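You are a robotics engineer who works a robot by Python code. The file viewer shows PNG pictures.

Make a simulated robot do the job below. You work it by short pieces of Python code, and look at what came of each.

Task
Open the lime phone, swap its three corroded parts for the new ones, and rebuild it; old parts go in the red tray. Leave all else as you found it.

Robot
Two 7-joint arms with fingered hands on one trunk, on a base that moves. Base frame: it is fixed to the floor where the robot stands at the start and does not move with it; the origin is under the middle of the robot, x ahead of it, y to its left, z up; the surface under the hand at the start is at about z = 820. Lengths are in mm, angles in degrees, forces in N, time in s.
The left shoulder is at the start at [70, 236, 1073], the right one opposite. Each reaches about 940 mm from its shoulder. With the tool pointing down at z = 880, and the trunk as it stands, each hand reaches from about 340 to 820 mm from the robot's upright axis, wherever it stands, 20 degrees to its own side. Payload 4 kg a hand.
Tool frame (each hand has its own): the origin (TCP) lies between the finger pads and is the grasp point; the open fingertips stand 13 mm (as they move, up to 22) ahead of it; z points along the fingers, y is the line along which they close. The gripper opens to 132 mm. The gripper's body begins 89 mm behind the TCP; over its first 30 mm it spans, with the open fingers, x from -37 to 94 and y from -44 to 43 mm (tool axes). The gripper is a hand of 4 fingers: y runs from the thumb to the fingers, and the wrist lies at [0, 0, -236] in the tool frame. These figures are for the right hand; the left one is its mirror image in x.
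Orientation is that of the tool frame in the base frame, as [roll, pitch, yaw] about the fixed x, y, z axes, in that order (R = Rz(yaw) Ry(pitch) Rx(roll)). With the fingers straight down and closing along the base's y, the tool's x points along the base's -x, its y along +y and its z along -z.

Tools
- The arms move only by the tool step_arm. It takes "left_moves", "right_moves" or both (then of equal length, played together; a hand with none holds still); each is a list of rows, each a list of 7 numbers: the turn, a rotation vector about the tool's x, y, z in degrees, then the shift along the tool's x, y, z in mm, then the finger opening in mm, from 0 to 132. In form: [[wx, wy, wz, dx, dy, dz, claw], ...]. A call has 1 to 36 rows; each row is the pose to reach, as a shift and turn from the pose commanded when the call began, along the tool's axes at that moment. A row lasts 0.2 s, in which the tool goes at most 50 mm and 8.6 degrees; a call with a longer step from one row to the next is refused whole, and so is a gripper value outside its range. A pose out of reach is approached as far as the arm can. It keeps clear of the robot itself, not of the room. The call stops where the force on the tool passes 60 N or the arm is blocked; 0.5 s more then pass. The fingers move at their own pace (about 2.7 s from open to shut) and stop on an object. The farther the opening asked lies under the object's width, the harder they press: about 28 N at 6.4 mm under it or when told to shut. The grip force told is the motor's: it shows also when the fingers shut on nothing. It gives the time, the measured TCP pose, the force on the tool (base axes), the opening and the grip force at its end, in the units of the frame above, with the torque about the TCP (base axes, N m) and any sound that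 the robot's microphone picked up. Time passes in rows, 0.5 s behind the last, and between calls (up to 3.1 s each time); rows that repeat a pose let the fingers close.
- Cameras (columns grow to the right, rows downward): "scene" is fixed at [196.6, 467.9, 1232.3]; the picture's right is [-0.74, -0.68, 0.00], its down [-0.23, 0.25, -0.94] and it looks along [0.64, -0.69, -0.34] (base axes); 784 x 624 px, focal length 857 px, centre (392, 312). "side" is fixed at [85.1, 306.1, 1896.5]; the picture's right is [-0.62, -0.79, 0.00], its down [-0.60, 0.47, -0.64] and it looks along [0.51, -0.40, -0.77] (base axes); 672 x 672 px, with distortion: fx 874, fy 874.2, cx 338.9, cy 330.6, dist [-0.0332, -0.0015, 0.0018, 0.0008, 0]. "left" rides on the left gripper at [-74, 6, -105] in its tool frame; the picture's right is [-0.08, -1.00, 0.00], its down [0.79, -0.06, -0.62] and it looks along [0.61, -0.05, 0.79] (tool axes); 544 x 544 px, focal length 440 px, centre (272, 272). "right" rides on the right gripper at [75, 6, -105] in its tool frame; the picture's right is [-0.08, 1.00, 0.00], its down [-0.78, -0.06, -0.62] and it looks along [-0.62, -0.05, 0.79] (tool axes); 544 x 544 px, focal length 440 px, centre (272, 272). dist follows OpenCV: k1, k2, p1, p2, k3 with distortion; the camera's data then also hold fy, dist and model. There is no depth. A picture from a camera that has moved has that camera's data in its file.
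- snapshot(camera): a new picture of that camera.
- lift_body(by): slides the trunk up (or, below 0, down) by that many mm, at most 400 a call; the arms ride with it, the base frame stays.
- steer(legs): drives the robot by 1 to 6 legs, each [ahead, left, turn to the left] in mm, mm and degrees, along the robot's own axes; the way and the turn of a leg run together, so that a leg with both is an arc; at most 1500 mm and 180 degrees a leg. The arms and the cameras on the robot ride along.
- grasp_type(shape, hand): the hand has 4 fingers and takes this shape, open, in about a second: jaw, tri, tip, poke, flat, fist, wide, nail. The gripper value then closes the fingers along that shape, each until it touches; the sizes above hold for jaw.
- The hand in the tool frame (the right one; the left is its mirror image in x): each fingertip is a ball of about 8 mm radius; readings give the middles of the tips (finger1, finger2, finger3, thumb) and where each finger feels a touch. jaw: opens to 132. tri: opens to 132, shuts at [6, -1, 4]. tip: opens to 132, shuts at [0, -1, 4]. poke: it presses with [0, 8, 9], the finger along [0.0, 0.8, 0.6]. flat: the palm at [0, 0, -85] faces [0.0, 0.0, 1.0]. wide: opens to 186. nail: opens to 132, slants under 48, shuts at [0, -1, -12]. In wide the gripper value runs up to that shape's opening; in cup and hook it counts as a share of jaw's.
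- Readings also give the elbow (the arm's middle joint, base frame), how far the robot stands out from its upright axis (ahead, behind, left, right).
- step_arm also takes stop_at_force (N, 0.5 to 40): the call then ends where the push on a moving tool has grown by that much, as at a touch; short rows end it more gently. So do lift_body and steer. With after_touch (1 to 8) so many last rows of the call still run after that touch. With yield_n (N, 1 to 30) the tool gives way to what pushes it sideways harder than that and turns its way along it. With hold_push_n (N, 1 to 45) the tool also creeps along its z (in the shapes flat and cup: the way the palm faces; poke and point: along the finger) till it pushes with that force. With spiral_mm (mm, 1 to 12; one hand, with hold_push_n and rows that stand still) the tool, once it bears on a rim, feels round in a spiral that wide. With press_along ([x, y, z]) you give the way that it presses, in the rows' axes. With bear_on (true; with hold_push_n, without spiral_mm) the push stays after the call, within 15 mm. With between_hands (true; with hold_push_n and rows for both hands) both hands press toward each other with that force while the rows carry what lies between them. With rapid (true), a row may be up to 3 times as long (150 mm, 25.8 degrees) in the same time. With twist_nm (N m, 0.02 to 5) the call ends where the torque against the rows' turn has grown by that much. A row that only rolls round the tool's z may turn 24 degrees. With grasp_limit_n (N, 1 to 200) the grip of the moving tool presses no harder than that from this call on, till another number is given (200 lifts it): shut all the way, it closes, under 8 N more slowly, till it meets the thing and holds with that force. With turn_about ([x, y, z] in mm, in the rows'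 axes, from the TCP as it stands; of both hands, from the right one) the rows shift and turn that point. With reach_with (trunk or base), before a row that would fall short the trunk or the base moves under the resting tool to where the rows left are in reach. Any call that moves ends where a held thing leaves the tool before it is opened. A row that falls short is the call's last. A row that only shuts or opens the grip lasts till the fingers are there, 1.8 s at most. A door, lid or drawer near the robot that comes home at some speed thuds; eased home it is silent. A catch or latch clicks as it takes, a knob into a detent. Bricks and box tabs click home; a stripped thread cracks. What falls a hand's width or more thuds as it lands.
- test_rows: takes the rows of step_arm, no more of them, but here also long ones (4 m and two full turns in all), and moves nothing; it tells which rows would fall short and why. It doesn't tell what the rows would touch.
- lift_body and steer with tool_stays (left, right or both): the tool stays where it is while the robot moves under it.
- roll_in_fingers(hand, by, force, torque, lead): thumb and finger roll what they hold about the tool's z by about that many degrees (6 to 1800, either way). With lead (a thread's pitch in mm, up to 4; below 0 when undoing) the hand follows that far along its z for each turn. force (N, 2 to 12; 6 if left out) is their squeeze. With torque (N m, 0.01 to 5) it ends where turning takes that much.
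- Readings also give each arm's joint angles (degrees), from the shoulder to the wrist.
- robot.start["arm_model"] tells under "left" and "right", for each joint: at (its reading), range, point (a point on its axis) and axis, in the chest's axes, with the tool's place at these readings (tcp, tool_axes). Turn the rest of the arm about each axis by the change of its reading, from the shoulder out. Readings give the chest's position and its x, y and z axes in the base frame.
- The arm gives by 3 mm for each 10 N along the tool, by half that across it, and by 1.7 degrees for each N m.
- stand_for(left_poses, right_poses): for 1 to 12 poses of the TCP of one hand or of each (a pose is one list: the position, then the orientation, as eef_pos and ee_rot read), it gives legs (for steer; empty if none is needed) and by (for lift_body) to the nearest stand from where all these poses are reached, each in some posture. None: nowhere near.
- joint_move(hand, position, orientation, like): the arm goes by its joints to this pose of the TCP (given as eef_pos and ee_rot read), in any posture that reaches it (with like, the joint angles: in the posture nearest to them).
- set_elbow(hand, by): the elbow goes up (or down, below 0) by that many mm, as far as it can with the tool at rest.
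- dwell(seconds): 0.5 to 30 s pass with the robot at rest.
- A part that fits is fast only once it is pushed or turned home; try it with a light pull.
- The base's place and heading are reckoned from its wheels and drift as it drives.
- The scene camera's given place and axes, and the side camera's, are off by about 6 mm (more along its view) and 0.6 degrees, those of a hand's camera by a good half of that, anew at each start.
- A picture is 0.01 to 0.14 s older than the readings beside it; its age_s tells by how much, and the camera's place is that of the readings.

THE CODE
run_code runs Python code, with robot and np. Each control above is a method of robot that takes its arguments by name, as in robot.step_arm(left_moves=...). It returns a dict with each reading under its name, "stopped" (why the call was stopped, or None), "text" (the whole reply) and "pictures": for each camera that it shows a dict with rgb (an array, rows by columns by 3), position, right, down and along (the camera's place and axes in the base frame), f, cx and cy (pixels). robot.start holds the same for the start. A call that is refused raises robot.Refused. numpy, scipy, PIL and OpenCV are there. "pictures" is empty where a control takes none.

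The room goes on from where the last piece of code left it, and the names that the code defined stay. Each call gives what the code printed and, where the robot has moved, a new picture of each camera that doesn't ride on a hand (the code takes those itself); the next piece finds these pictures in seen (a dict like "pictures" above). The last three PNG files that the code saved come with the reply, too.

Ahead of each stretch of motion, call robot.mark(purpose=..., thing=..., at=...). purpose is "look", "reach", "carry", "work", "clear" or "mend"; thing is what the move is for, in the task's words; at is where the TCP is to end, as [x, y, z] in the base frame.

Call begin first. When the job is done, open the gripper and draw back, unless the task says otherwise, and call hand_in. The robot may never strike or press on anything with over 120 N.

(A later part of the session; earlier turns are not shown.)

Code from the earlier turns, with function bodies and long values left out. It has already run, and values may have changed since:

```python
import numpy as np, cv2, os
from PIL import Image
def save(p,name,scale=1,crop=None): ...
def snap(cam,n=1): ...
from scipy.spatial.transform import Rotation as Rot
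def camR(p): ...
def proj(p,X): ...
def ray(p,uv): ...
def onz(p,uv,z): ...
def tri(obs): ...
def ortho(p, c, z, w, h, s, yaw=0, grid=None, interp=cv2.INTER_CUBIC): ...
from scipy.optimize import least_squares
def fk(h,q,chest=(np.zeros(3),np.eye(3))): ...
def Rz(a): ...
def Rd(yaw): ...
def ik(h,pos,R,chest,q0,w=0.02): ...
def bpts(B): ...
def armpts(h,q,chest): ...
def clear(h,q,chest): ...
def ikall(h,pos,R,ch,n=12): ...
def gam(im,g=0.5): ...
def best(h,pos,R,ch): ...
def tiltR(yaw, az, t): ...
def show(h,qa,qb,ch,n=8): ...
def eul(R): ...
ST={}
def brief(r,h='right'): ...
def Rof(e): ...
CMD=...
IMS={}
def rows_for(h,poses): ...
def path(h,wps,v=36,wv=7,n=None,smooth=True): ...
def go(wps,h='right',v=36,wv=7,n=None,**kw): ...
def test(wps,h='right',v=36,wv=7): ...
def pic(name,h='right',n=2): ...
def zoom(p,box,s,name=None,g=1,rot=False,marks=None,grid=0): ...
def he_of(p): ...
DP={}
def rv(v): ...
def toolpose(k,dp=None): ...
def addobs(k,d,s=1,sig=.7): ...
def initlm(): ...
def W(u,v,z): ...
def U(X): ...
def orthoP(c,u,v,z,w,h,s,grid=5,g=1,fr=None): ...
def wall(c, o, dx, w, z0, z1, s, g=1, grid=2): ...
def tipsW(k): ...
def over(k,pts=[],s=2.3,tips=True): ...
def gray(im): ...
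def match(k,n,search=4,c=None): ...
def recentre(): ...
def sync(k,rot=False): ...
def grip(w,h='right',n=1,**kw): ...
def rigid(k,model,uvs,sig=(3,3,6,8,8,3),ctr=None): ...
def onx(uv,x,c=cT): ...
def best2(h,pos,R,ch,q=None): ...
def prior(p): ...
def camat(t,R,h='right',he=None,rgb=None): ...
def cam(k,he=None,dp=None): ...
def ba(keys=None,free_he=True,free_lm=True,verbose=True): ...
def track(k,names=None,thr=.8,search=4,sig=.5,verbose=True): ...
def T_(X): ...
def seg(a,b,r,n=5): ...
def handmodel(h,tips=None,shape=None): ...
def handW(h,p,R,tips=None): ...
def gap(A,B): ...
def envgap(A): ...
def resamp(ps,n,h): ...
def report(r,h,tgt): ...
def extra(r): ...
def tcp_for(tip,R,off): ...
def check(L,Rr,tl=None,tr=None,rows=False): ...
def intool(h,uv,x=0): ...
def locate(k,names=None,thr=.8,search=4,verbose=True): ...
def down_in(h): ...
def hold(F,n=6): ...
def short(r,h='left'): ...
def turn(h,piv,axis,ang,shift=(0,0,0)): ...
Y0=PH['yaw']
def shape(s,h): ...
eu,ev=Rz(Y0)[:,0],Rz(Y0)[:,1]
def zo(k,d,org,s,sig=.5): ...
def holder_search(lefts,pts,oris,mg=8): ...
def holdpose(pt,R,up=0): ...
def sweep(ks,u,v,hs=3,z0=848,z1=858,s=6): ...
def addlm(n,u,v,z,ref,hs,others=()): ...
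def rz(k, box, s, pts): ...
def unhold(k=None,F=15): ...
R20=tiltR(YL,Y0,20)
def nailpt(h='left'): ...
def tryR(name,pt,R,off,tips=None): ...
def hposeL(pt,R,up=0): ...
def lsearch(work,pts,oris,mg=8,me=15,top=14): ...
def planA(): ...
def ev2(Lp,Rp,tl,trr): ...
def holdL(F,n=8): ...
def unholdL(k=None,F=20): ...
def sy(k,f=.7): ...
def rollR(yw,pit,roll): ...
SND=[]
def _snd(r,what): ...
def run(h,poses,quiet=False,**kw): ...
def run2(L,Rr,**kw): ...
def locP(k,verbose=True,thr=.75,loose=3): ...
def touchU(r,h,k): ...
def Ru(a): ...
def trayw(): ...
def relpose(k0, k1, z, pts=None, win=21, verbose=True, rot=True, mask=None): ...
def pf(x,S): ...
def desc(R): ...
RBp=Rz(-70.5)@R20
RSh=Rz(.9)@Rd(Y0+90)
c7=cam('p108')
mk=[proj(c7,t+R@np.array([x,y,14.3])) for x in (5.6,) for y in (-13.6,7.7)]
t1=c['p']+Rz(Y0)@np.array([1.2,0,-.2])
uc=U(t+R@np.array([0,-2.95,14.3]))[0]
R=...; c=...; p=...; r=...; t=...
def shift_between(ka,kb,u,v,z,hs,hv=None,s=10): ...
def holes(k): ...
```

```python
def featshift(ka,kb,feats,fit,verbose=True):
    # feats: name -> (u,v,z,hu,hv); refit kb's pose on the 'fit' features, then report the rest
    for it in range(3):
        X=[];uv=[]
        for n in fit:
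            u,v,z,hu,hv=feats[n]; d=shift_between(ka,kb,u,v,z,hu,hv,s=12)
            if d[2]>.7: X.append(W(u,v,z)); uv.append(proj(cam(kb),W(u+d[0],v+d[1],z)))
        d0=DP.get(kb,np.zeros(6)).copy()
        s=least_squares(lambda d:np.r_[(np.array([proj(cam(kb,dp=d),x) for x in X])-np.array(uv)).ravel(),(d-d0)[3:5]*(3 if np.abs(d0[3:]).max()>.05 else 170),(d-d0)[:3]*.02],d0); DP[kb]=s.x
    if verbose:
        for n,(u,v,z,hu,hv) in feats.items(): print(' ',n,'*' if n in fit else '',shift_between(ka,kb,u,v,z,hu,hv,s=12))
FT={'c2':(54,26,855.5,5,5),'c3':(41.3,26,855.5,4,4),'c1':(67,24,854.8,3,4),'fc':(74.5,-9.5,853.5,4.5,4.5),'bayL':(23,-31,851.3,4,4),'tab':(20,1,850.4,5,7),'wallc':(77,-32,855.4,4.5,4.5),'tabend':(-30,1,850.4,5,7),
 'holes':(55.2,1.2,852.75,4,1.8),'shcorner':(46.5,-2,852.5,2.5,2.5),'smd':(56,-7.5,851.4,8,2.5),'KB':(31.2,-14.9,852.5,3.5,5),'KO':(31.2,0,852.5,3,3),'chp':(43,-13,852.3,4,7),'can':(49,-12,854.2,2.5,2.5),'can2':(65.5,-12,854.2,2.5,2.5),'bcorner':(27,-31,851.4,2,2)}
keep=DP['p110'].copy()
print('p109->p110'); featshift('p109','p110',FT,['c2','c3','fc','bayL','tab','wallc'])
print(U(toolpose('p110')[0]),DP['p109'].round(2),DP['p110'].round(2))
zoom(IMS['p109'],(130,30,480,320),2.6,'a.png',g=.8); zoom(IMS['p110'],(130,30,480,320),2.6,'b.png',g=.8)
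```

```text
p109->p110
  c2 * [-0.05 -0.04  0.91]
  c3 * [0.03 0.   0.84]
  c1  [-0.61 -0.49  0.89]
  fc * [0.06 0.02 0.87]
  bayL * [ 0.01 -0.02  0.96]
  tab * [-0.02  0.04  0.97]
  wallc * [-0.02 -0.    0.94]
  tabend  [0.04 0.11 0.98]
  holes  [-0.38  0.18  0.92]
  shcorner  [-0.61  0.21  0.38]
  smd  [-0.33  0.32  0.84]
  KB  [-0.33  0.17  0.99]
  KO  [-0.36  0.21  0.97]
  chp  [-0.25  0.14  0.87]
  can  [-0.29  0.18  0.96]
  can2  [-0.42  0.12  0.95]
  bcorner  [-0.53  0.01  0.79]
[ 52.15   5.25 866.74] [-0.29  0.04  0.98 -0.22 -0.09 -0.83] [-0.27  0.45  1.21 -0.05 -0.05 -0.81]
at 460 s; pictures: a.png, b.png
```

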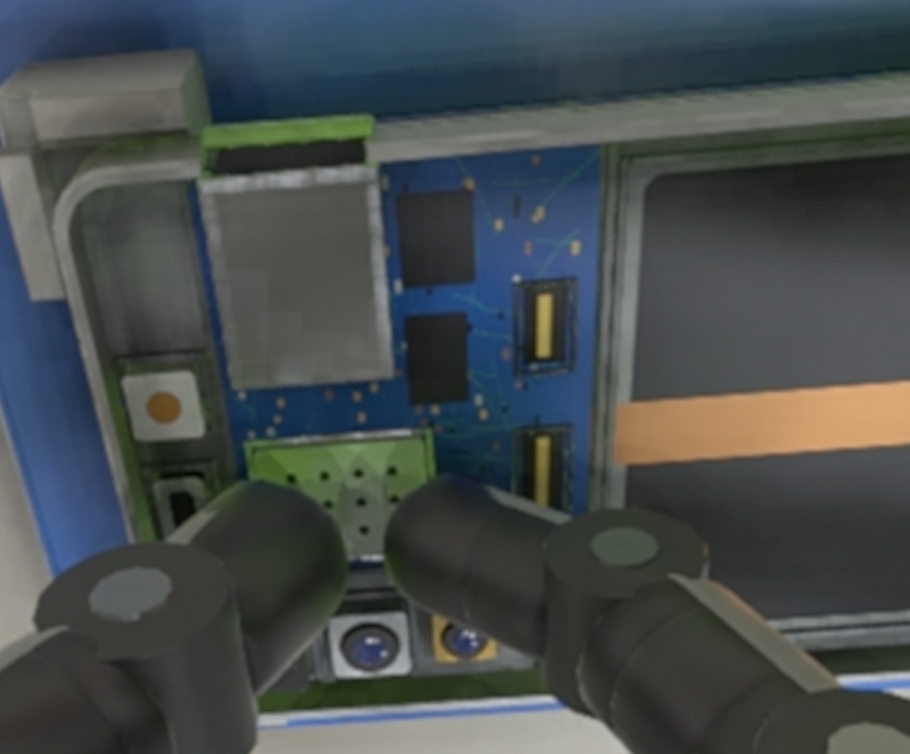

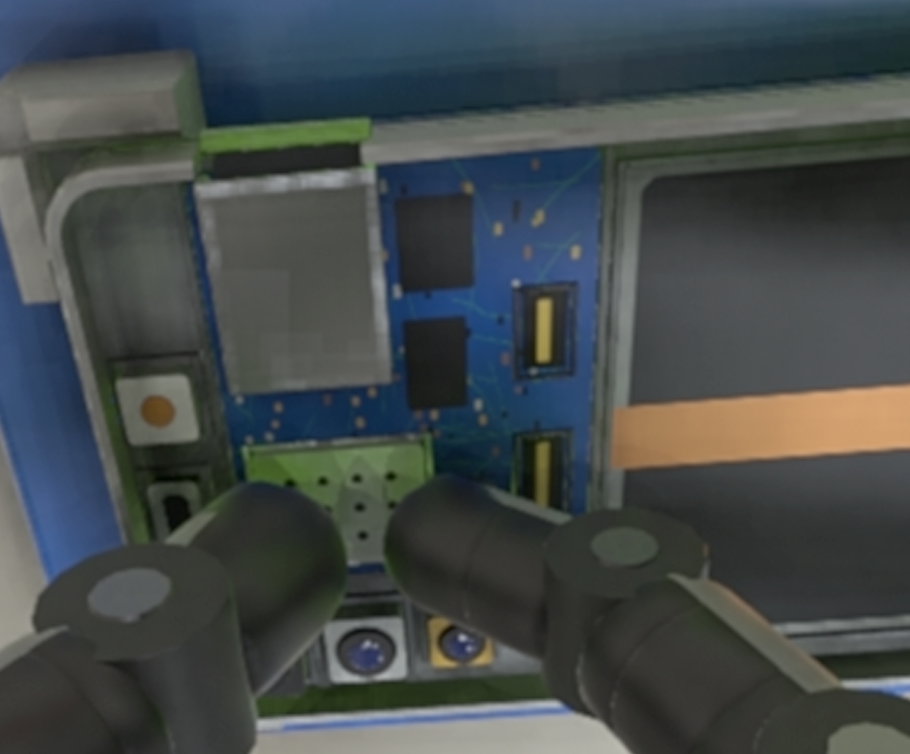

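```python
for k in IMS:
    if k[0] in 'lp' and k[1:].isdigit():
        try:
            P=U(cam(k)['position'])
            if 20<P[0]<75 and -95<P[1]<-40 and P[2]<1010: print(k,P.round(0),end='; ')
        except Exception as e: pass
print()
FT['sim']=(57,-37,855.5,12,2.5); FT['holes']=(55.2,1.2,852.75,7.5,1.8)
for ka in ['l40']:
    for kb in ['p106','p110']:
        kp=DP[kb].copy(); print(ka,kb); featshift(ka,kb,FT,['c2','c3','fc','bayL','wallc','KB','can']); DP[kb]=kp
Image.fromarray(np.hstack([orthoP(cam(k),52,-8,852.75,70,60,7,grid=10,g=.9) for k in ('l40','p110')])).save('a.png')
```

```text
p20 [ 41. -76. 952.]; l35 [ 39. -82. 969.]; l36 [ 41. -80. 960.]; l37 [ 41. -80. 957.]; l38 [ 41. -81. 957.]; l39 [ 41. -80. 960.]; l40 [ 42. -80. 972.]; l95 [ 46. -52. 989.]; l98 [ 73. -40. 985.]; l99 [ 74. -42. 985.]; l100 [ 73. -42. 988.]; p105 [  49.  -67. 1002.]; p106 [ 48. -68. 976.]; p107 [ 48. -68. 976.]; p108 [ 45. -68. 972.]; p109 [ 47. -68. 972.]; p110 [ 46. -68. 971.]; 
l40 p106
  c2 * [-0.07 -0.11  0.64]
  c3 * [-0.01  0.15  0.88]
  c1  [ 0.5  -0.33  0.21]
  fc * [-0.07  0.04  0.88]
  bayL * [ 0.81 -0.34  0.59]
  tab  [-1.   -0.83  0.3 ]
  wallc * [-0.01 -0.02  0.86]
  tabend  [-1.   -0.45  0.11]
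  holes  [ 0.16 -0.17  0.96]
  shcorner  [ 0.23 -0.13  0.75]
  smd  [ 0.13 -0.22  0.76]
  KB * [-0.94  0.71  0.5 ]
  KO  [-1.   -1.    0.47]
  chp  [ 0.16 -0.06  0.92]
  can * [ 0.11 -0.12  0.93]
  can2  [ 0.13 -0.26  0.94]
  bcorner  [-0.51 -0.41  0.57]
  sim  [-0.18 -0.1   0.83]
l40 p110
  c2 * [-0.07 -0.13  0.67]
  c3 * [ 0.03 -0.03  0.73]
  c1  [ 0.04 -1.    0.33]
  fc * [-0.04  0.02  0.87]
  bayL * [ 1.   -0.45  0.61]
  tab  [-0.77 -1.    0.28]
  wallc * [ 0.01 -0.02  0.88]
  tabend  [-1.   -0.72  0.1 ]
  holes  [-0.09 -0.1   0.84]
  shcorner  [-0.05  0.    0.52]
  smd  [-0.06 -0.08  0.81]
  KB * [-1.    0.67  0.51]
  KO  [-1.    1.    0.46]
  chp  [0.05 0.04 0.9 ]
  can * [-0.01  0.02  0.93]
  can2  [-0.12 -0.07  0.81]
  bcorner  [0.3  0.42 0.39]
  sim  [-0.01 -0.02  0.77]
at 460 s; pictures: a.png
```

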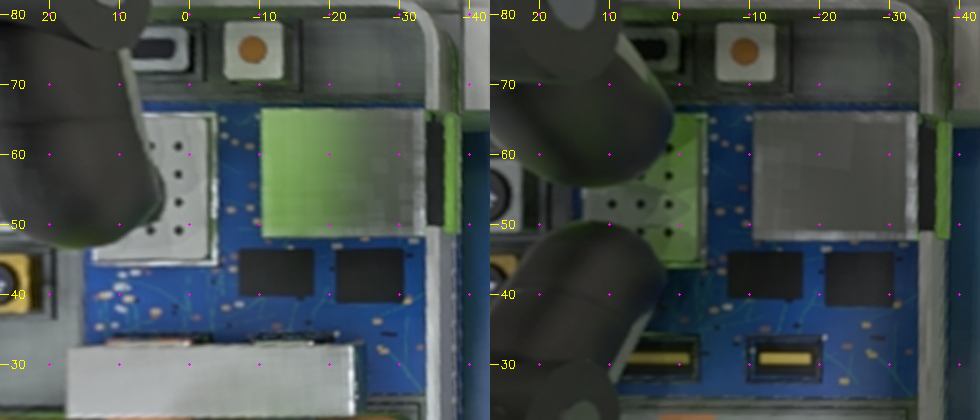

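```python
def corner(k,uv,win=5):
    g=cv2.cvtColor(IMS[k]['rgb'],cv2.COLOR_RGB2GRAY); q=np.array([[uv]],np.float32)
    return cv2.cornerSubPix(g,q,(win,win),(-1,-1),(3,30,.01)).ravel()
c=cam('l121'); t,R=toolpose('l121'); print(U(t))
zoom(IMS['l121'],(160,60,450,280),3.4,'a.png',g=.9,grid=20)
fr=dict(c=W(-275.7,449,0),yaw=Y0-70.5)
Image.fromarray(orthoP(c,0,0,838.5,90,100,10,grid=10,g=.9,fr=fr)).save('b.png')
for tp in ST['left_fingertips']: print(Rz(-fr['yaw'])@(t+R@np.array(tp)-fr['c']))
print(Rz(-fr['yaw'])@(t+R@np.array((-5.0,-1.5,14.3))-fr['c']))
```

```text
[-277.59  448.01  862.48]
[ -24.87 -103.26  863.83]
[  2.51 -33.59 857.76]
[  18.82 -103.32  880.95]
[  1.25  32.2  858.47]
[  0.49  -0.59 847.34]
at 460 s; pictures: a.png, b.png
```

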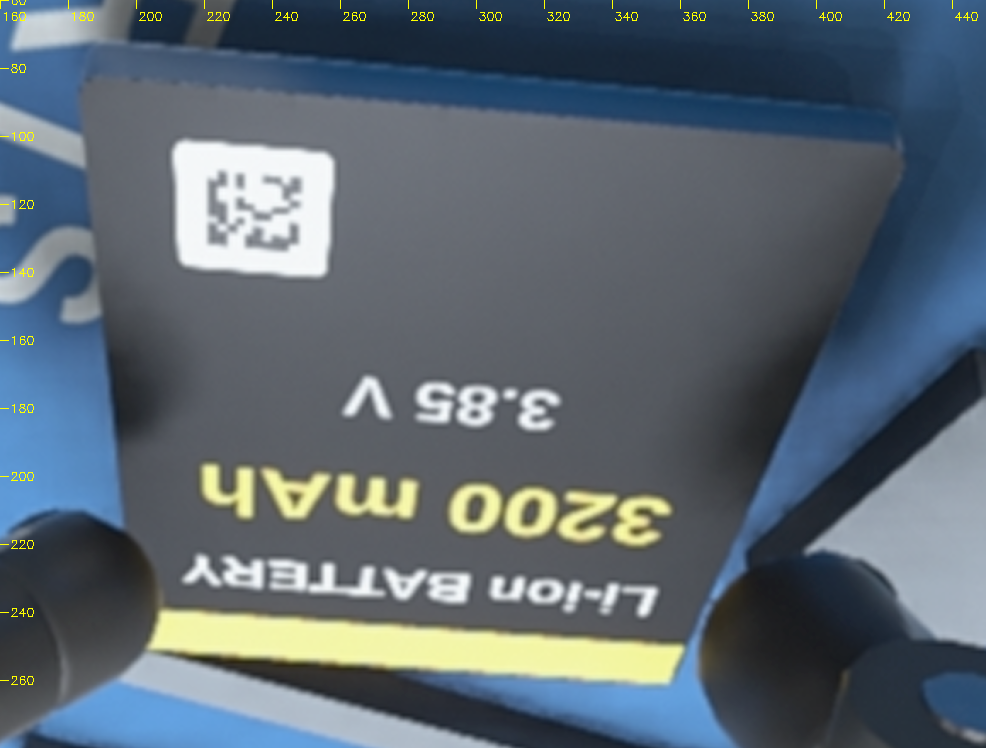

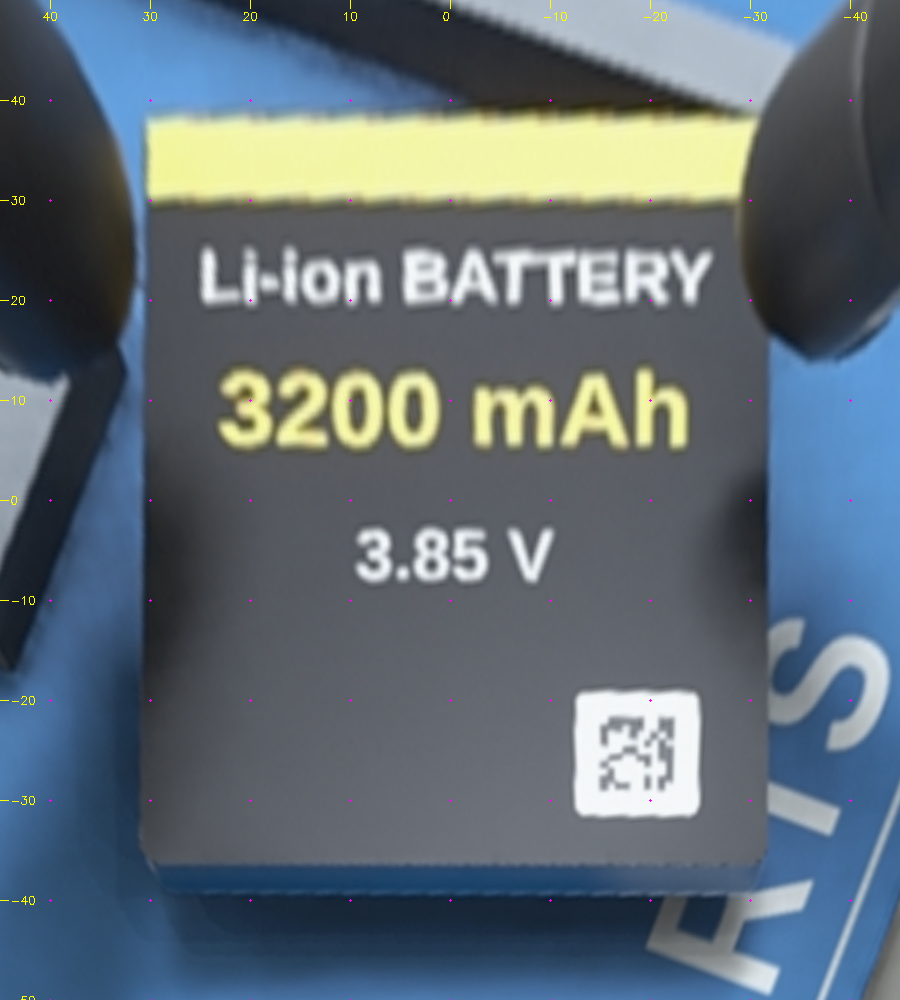

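```python
c=CMD['left']; p0=c['p'].copy(); robot.mark(purpose='reach',thing='new battery',at=[float(x) for x in p0+[0,0,-11.5]])
r=run('left',[(p0+[0,0,-d],RBp,48) for d in (2,5,8,9.5,10.5,11.3,12,12.6)],quiet=True,stop_at_force=1.2); short(r)
p=pic('l122','left',3); t,R=toolpose('l122'); print(Rz(-fr['yaw'])@(t+R@np.array((-5.0,-1.5,14.3))-fr['c']))
Image.fromarray(orthoP(cam('l122'),0,0,838.7,90,100,10,grid=10,g=.9,fr=fr)).save('b.png')
```

```text
L t 462.1 U [-279.   448.3  850.6] err [-1.7 -0.6  1.5] [-0.2 -0.1  0.4] F [-0.4, -0.3, 1.5] M [-0.01, 0.01, 0.0] w 48.4 g 0.0 q [84, 101, -126, 113, -41, 3, -64] clr 303
   >> left_touch: [-, [-2.5, 29.4, 12.1], -, [-3.0, -32.9, 11.8]]
   >> right_touch: [-, -, -, [0.1, -13.6, 15.2]]
   >> stopped in row 7 (left hand): the force on the tool changed by as much as was asked; the commanded pose now lies on the row's line, as far along as the tool got
U [-279.   448.3  850.6] F [-0.4, -0.3, 1.5] w 48.4 g 0.0 oF 0.3 ['left_touch: [-, [-2.5, 29.4, 12.1], -, [-3.0, -32.9, 11.8]]', "stopped in row 7 (left hand): the force on the tool changed by as much as was asked; the commanded pose now lies on the row's line, as far along as the tool got"]
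[ -0.09  -1.86 836.09]
at 462 s; pictures: scene, side, b.png
```

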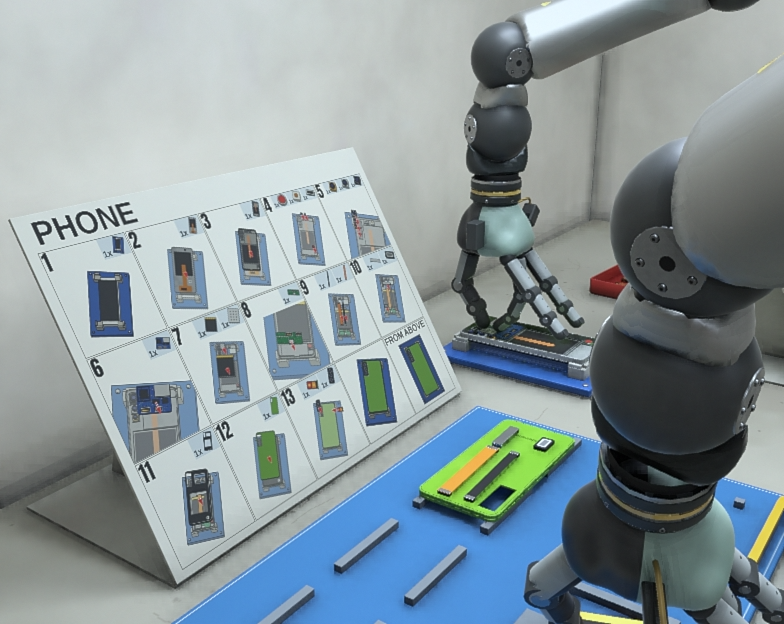

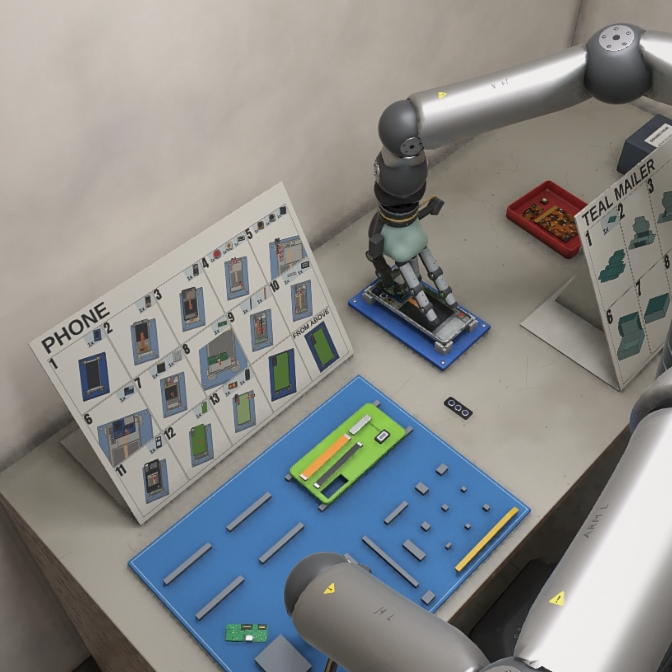

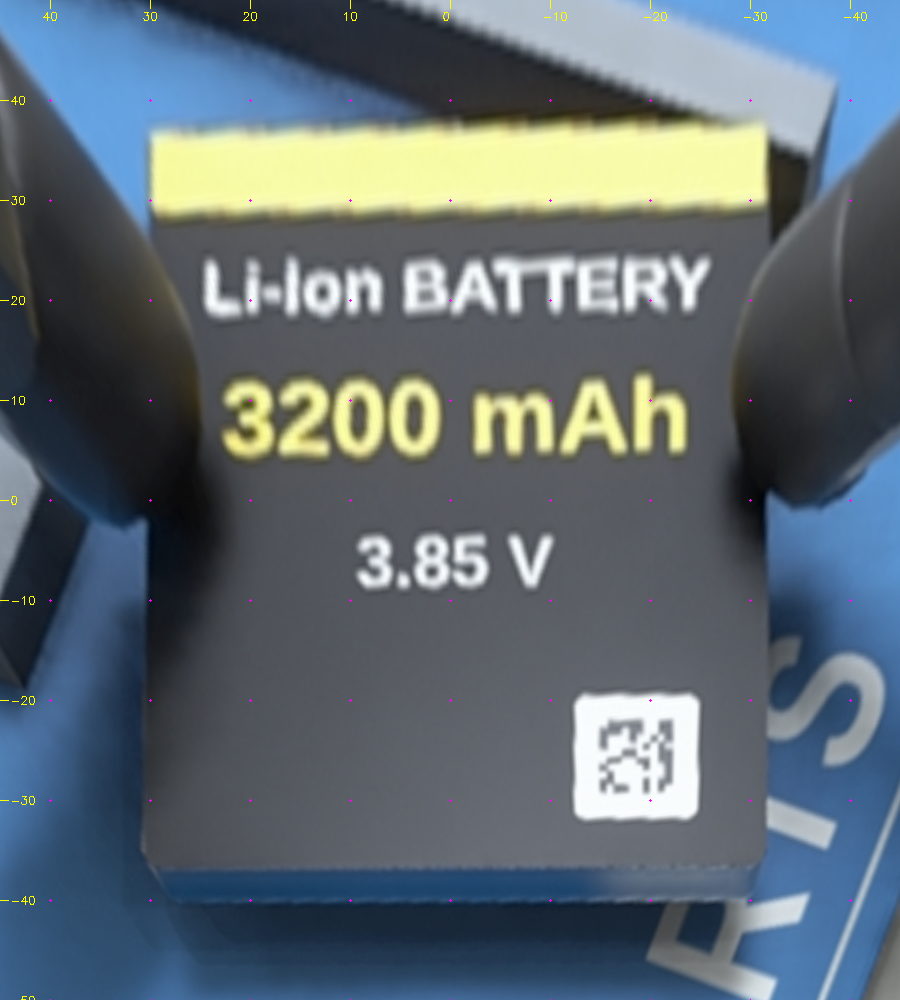

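```python
c=CMD['left']; p0=c['p'].copy()+[0,0,.2]
r=run('left',[(p0,RBp,0)]*6,quiet=True,grasp_limit_n=7); short(r); print(ST['left_fingertips'])
p=pic('l123','left',3); Image.fromarray(orthoP(cam('l123'),0,0,838.7,90,100,8,grid=10,g=.9,fr=fr)).save('a.png')
if 39<r['left_width']<43.5:
    robot.mark(purpose='carry',thing='new battery',at=[float(x) for x in W(-13,0,867)])
    r=run('left',[(p0+[0,0,d],RBp,0) for d in (1,3,6,11,17)],quiet=True); short(r)
    p=pic('l124','left',3); Image.fromarray(np.hstack([zoom(IMS[k],(140,70,460,330),2) for k in ('l123','l124')])).save('b.png')
```

```text
U [-279.3  448.   852.5] F [0.3, 0.6, 0.5] w 40.5 g 7.0 oF 0.6 ['left_mean force: [-0.51, 0.17, 0.99]', 'left_touch: [-, [-0.4, 28.2, 14.1], -, [-4.3, -33.9, 13.8]]']
[[-23.5, 89.0, -1.1], [0.4, 29.0, 5.4], [23.4, 88.5, -0.8], [0.2, -29.2, 4.1]]
U [-278.   448.7  867.2] F [1.5, 0.2, -0.8] w 40.1 g 7.3 oF 0.9 ['left_touch: [-, [-0.7, 28.6, 14.6], -, [-4.0, -34.0, 14.2]]']
at 465 s; pictures: scene, side, a.png, b.png
```

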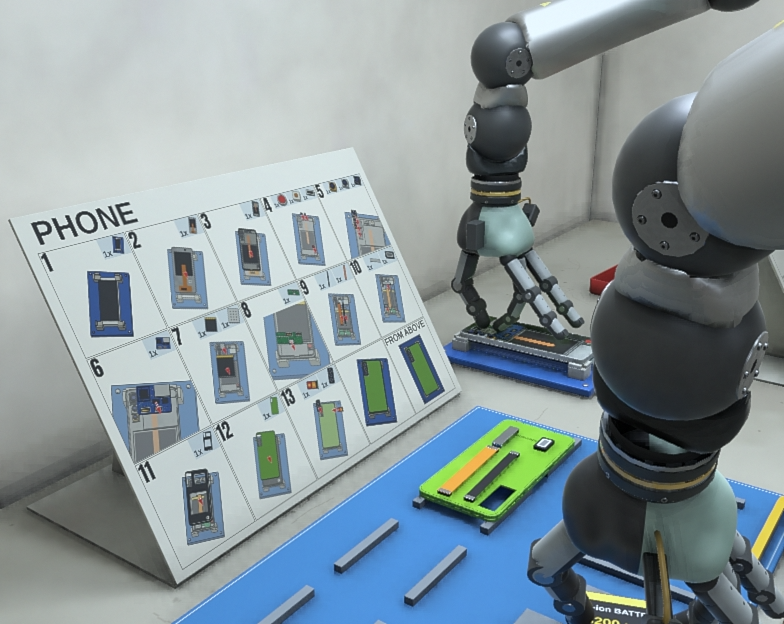

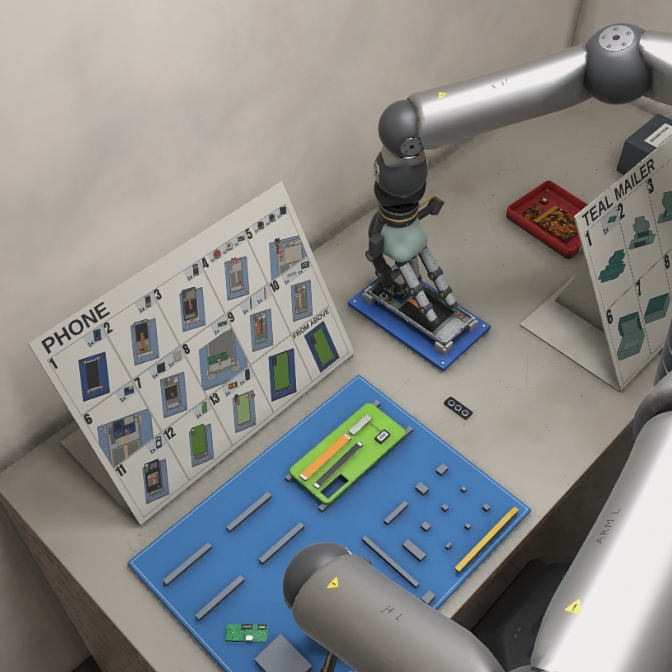

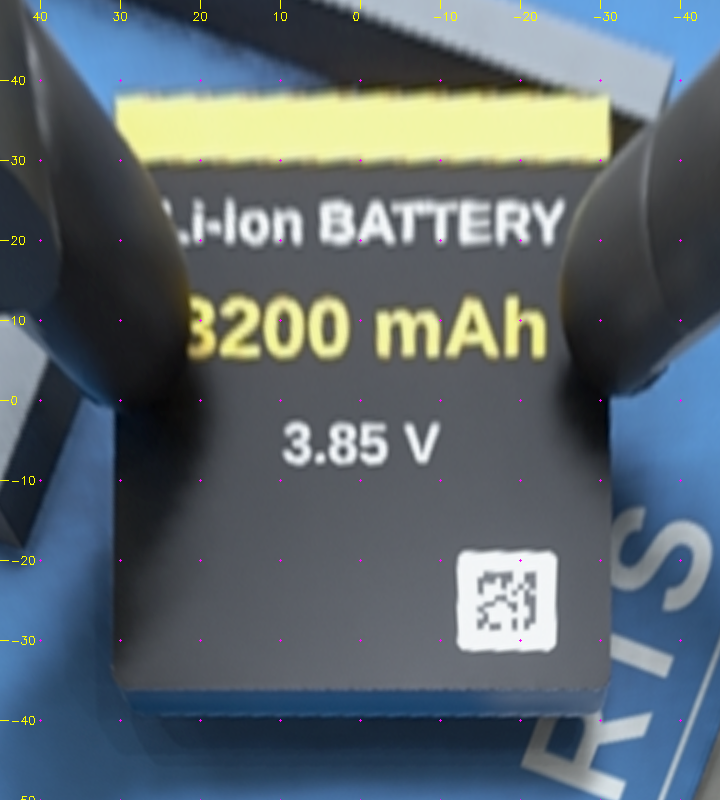

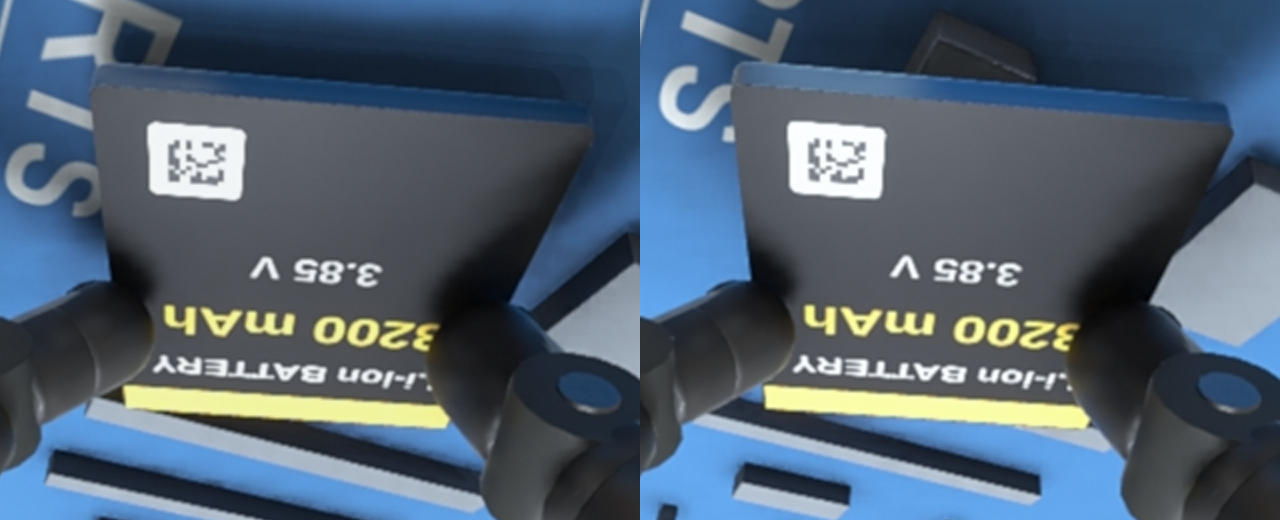

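```python
def fitrect(k,corners,L,Wd,x0,Rp0,pri=.02):
    # corners: {(su,sv):px} of the top face; returns the top centre and axes in the tool frame
    cT_=camat(np.zeros(3),np.eye(3),IMS[k]['hand'])
    def f(x):
        Rq=Rp0@Rot.from_rotvec(np.radians(x[3:6])).as_matrix()
        return np.r_[np.concatenate([proj(cT_,x[:3]+Rq@np.array([a*L/2,b*Wd/2,0]))-np.array(uv) for (a,b),uv in corners.items()]),x[3:5]*pri]
    s=least_squares(f,np.r_[x0,0,0,0]); return s.x,Rp0@Rot.from_rotvec(np.radians(s.x[3:6])).as_matrix(),np.abs(s.fun).max()
t,R=toolpose('l123'); c3_=cam('l123')
offB=R.T@(fr['c']+Rz(fr['yaw'])@np.array([.95,-.3,838.7])-t); print(offB)
RB2=Rz(-.1)@R20
pBh=tcp_for(W(-14.35,0,855.),RB2,offB); print(U(pBh))
tbl=np.array(ST['left_fingertips']); trr=np.array(ST['right_fingertips'])
cl_,cr_=CMD['left'],CMD['right']
Lp=path('left',[(cl_['p']+[0,0,22],RBp,0),(W(-190,290,912),Rz(-40)@R20,0),(W(-70,70,908),RB2,0),(pBh+[0,0,30]-eu*12,RB2,0),(pBh+[0,0,13],RB2,0)],v=30,wv=5.5)
RPk=Rd(Y0+110); pPk=W(20,-250,925)
Rp=path('right',[(cr_['p']+[0,0,22],RSh,3.5),(W(48,-60,915),RSh,3.5),(pPk,RPk,3.5)],v=30)
Rp=Rp+[Rp[-1]]*(len(Lp)-len(Rp))
ok=check(Lp,Rp,tbl,trr,rows=True); g_=ev2(Lp,Rp,tbl,trr)
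if ok and g_[0]>30:
    robot.mark(purpose='carry',thing='new battery',at=[float(x) for x in pBh])
    r=run2(Lp,Rp)
    p=pic('l125','left',5); zoom(p,(0,0,544,544),1.7,'a.png',g=.8,grid=50); locate('l125')
```

```text
[-3.73 -3.17 13.01]
[-15.3   -3.17 868.5 ]
rows 21 hand gap min 134 end 139 env L 80 R 77
['every row is in reach']
n 21 gap [456, 455, 440, 424, 411, 400, 391, 384, 379, 372, 352, 325, 295, 266, 237, 208, 181, 157, 134, 136, 139]
 env 77 arm 160 clrL 75 clrR 87
L t 470.5 U [-11.9  -0.9 882.7] err [3.  2.7 1.2] [ 0.2 -0.2  0.5] F [-0.7, -0.1, -1.1] M [0.01, -0.01, -0.04] w 40.1 g 6.5 q [81, 9, -108, 90, -66, -28, 80] clr 78
R t 470.5 U [  13.8 -250.4  923.4] err [-6.1 -1.3 -1.6] [-0.   0.7 -0.9] F [-0.8, -0.2, 0.9] M [0.03, 0.0, 0.01] w 4.1 g 0.0 q [94, 36, -117, 87, -65, 5, -57] clr 149
   >> left_touch: [-, [-1.0, 27.9, 14.1], -, [-3.7, -34.1, 13.9]]
l125 D1(-0.5,-0.9)0.99 D3(-0.4,-0.7)0.98 FC(-1.9,-0.7)0.93 VB(-1.3,-1.0)0.83
l125 [ 1.02  1.04  0.27  0.05  0.08 -0.07] n 4 rms px 0.31 []
  tool U [-12.24  -0.95 882.86] rot err [ 0.23 -0.04  0.21]
at 471 s; pictures: scene, side, a.png
```

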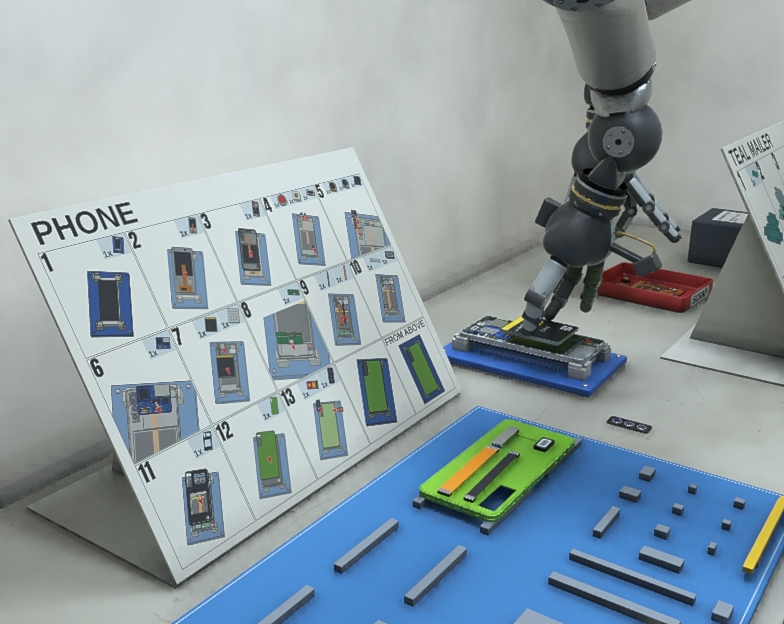

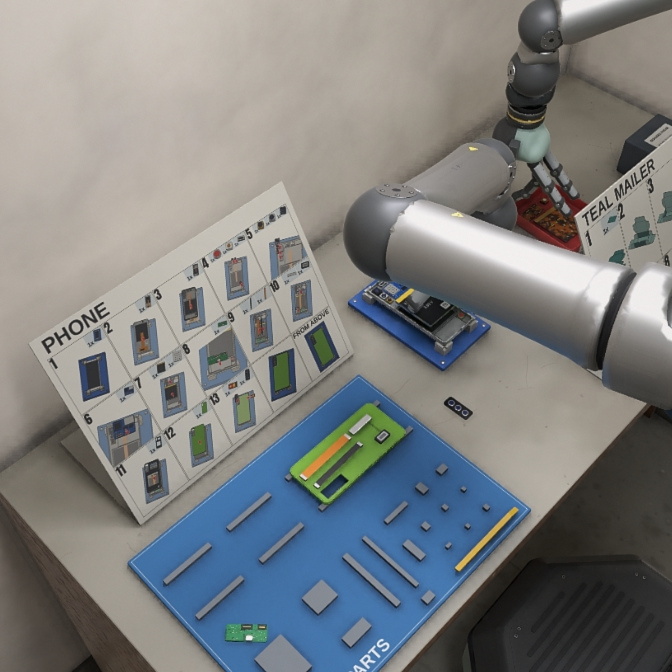

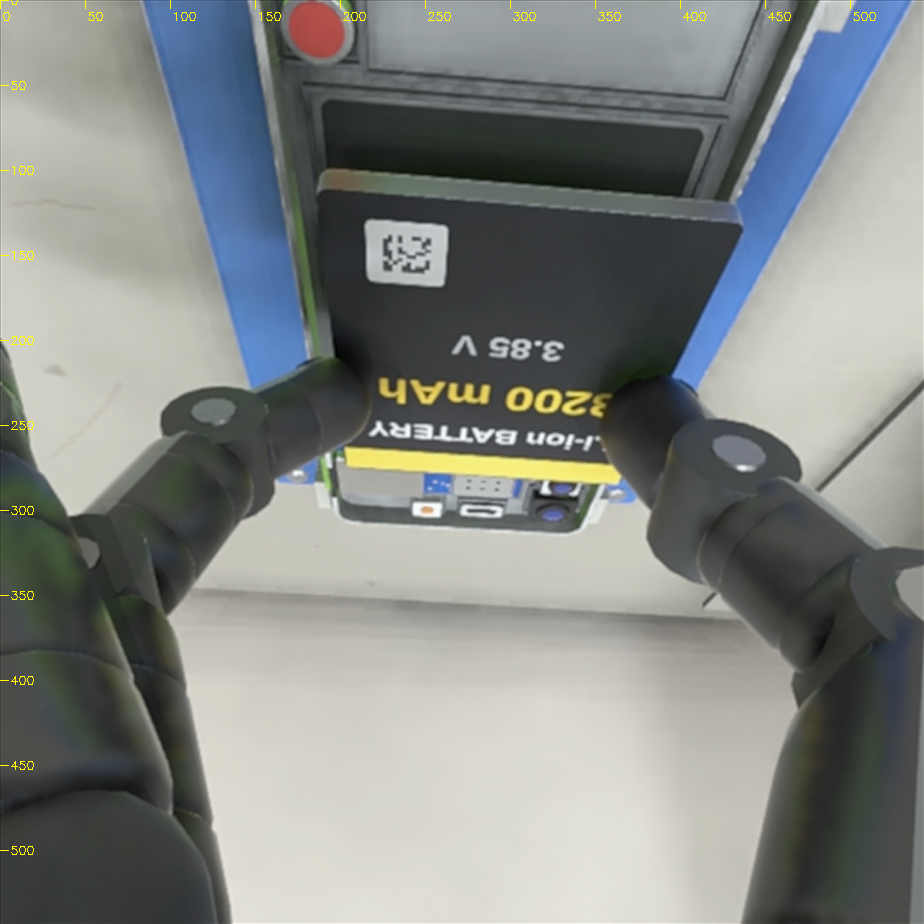

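```python
t,R=locP('l125',thr=.7); c=cam('l125'); Bc=U(t+R@offB); print('battery top centre',Bc.round(2))
Image.fromarray(orthoP(c,-56,0,851.3,80,34,12,grid=5,g=.7)).save('a.png')
Image.fromarray(orthoP(c,Bc[0],Bc[1],Bc[2],76,90,11,grid=5,g=.7)).save('b.png')
Image.fromarray(orthoP(c,62,0,853.5,80,50,11,grid=5,g=.8)).save('c.png')
```

```text
l125 FC(-0.4,0.1)0.93 VB(-0.0,-0.0)0.83
l125 [ 1.01  1.05  0.33  0.02 -0.02 -0.12] n 2 rms px 0.04 []
  tool U [-12.24  -0.93 882.92] rot err [ 0.2  -0.13  0.17]
battery top centre [-11.26   2.28 869.43]
at 471 s; pictures: a.png, b.png, c.png
```

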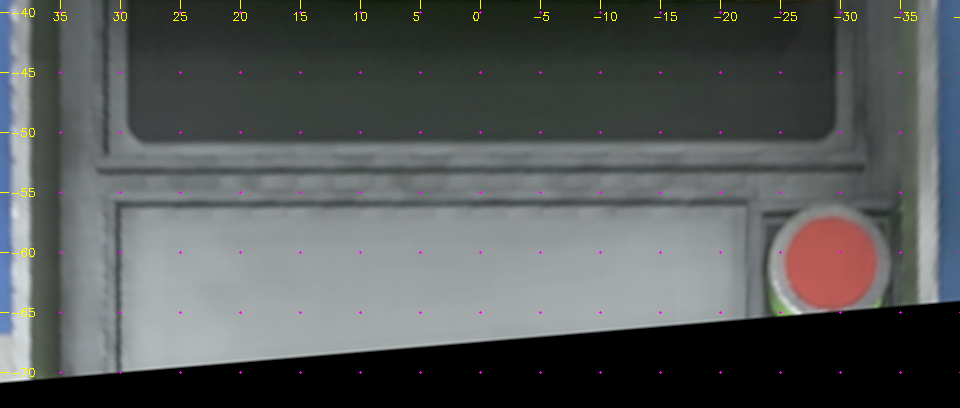

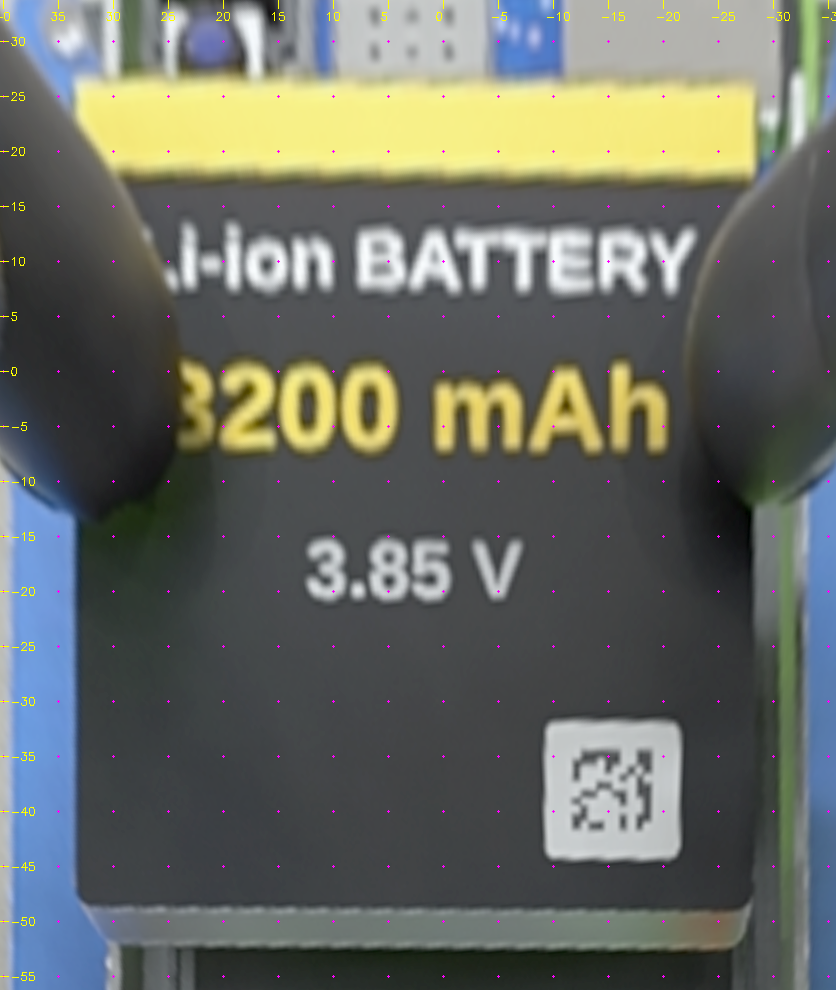

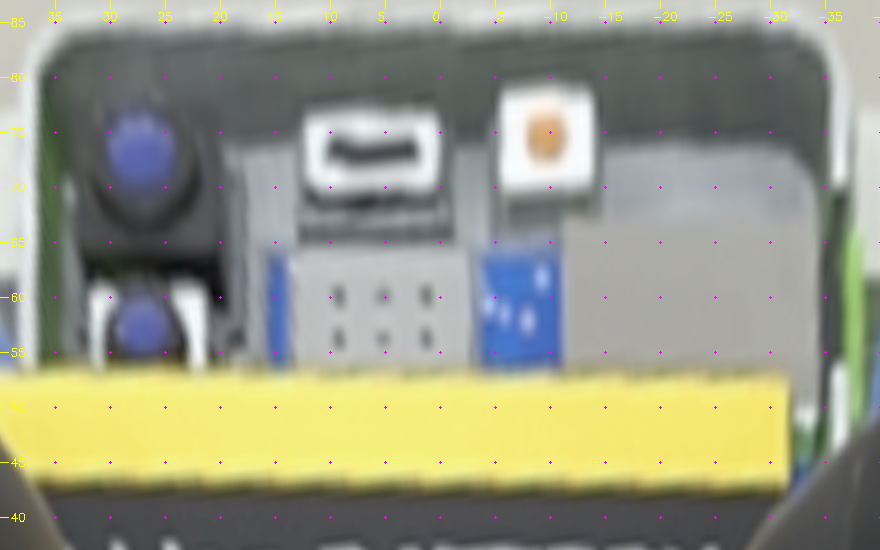

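```python
offB=R.T@(W(-11.4,2.5,869.43)-t)
c=CMD['left']; t1=c['p']+Rz(Y0)@np.array([-2.7,-2.5,-11])
r=run('left',path('left',[(c['p']+Rz(Y0)@np.array([-2.5,-2.3,-6]),RB2,0),(t1,RB2,0)],n=6)+[(t1,RB2,0)]*2,quiet=True,stop_at_force=1.5); short(r)
p=pic('l126','left',5); t,R=locP('l126',thr=.7); c=cam('l126'); Bc=U(t+R@offB); print('battery top centre',Bc.round(2))
Image.fromarray(orthoP(c,-52,0,851.3,80,30,12,grid=5,g=.7)).save('a.png'); zoom(p,(140,20,480,340),2.8,'b.png',g=.7,grid=20)
```

```text
U [-15.2  -2.6 871.5] F [0.6, -0.2, -1.2] w 40.1 g 6.8 oF 0.1 ['left_mean force: [0.04, 0.06, -0.9]', 'left_touch: [-, [-1.0, 27.9, 14.8], -, [-4.1, -34.0, 14.4]]']
l126 FC(-2.0,-1.0)0.92 CHP(-2.3,-1.0)0.87 VB(-1.2,-1.4)0.74 CH2(-1.6,-1.0)0.85 c2(-2.4,-1.0)0.81 c3(-2.5,-1.1)0.77
l126 [ 1.14  1.3   0.22  0.26 -0.1  -0.23] n 6 rms px 0.31 []
  tool U [-14.7   -2.79 871.57] rot err [ 0.43 -0.13  0.07]
battery top centre [-13.84   0.7  858.09]
at 472 s; pictures: scene, side, a.png, b.png
```

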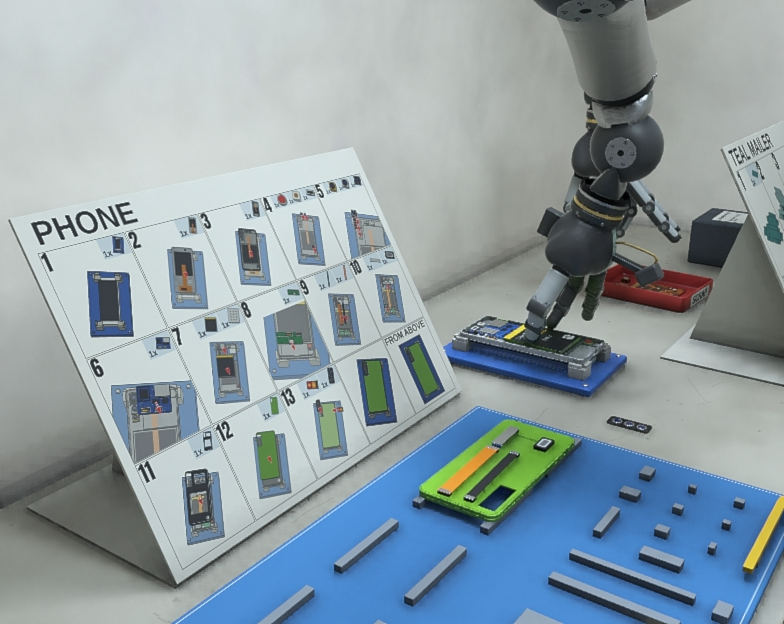

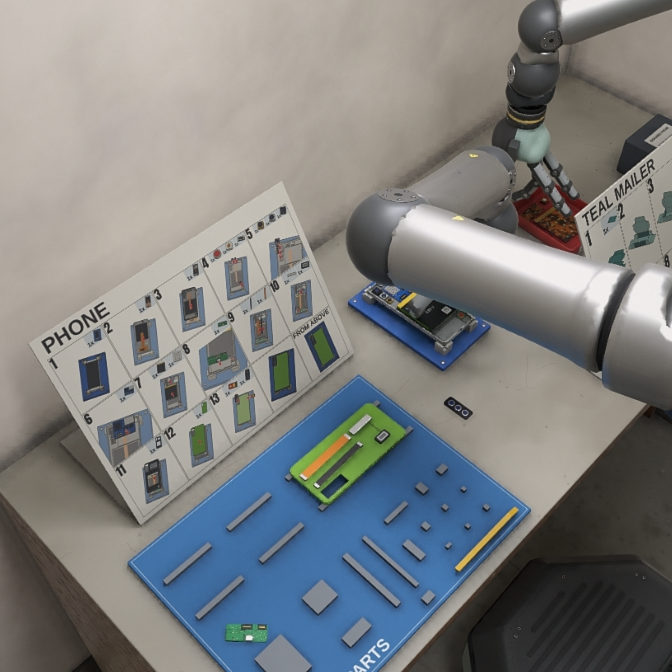

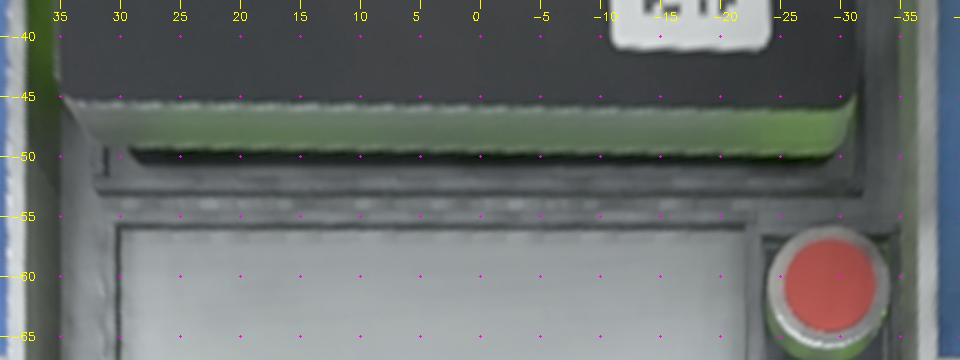

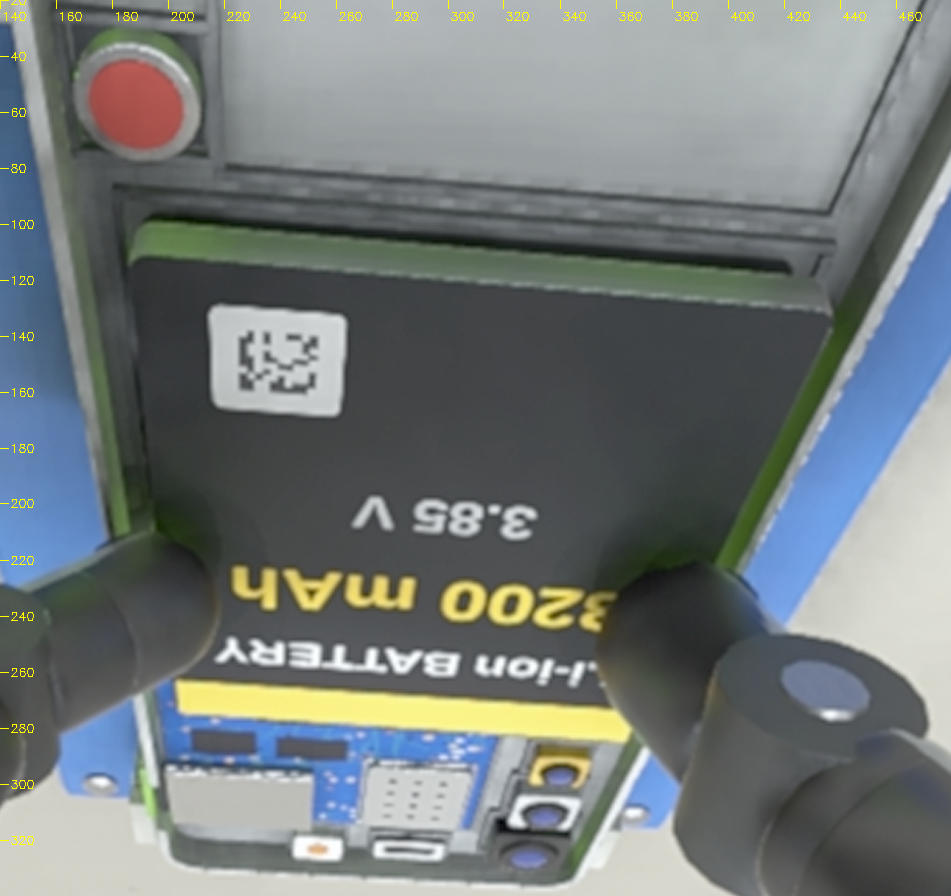

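```python
c=CMD['left']; t1=c['p']+Rz(Y0)@np.array([-.35,-.6,-1.5]); RB2=Ru(-.4)@RB2
r=run('left',path('left',[(t1,RB2,0)],n=2)+[(t1+[0,0,-d],RB2,0) for d in np.arange(0,4.1,.5)],quiet=True,stop_at_force=1.5); short(r)
p=pic('l127','left',5); t,R=locP('l127',thr=.7); c=cam('l127'); Bc=U(t+R@offB); print('battery top centre',Bc.round(2))
Image.fromarray(orthoP(c,-52,0,851.3,80,30,12,grid=5,g=.7)).save('a.png'); zoom(p,(140,20,480,340),2.8,'b.png',g=.7,grid=20)
```

```text
L t 475.0 U [-14.4  -4.3 867.1] err [3.6 2.6 2.1] [0.  0.1 0.3] F [0.4, -0.4, 0.2] M [0.03, 0.01, 0.01] w 40.1 g 7.2 q [79, 9, -109, 89, -64, -29, 78] clr 76
   >> left_touch: [-, [-1.5, 28.6, 14.1], -, [-3.5, -33.7, 14.1]]
   >> stopped in row 11 (left hand): the force on the tool changed by as much as was asked; the commanded pose now lies on the row's line, as far along as the tool got
U [-14.4  -4.3 867.1] F [0.4, -0.4, 0.2] w 40.1 g 7.2 oF 0.3 ['left_touch: [-, [-1.5, 28.6, 14.1], -, [-3.5, -33.7, 14.1]]', "stopped in row 11 (left hand): the force on the tool changed by as much as was asked; the commanded pose now lies on the row's line, as far along as the tool got"]
l127 FC(-1.8,-1.5)0.92 CHP(-2.1,-1.2)0.84 VB(-0.7,-1.1)0.74 CH2(-1.4,-1.2)0.85 c2(-2.1,-1.6)0.79 c3(-2.0,-1.6)0.78
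l127 [ 0.2   1.23  0.65  0.21 -0.05  0.02] n 6 rms px 0.30 []
  tool U [-14.38  -3.56 868.34] rot err [0.23 0.02 0.25]
battery top centre [-13.57  -0.21 854.83]
at 475 s; pictures: scene, side, a.png, b.png
```

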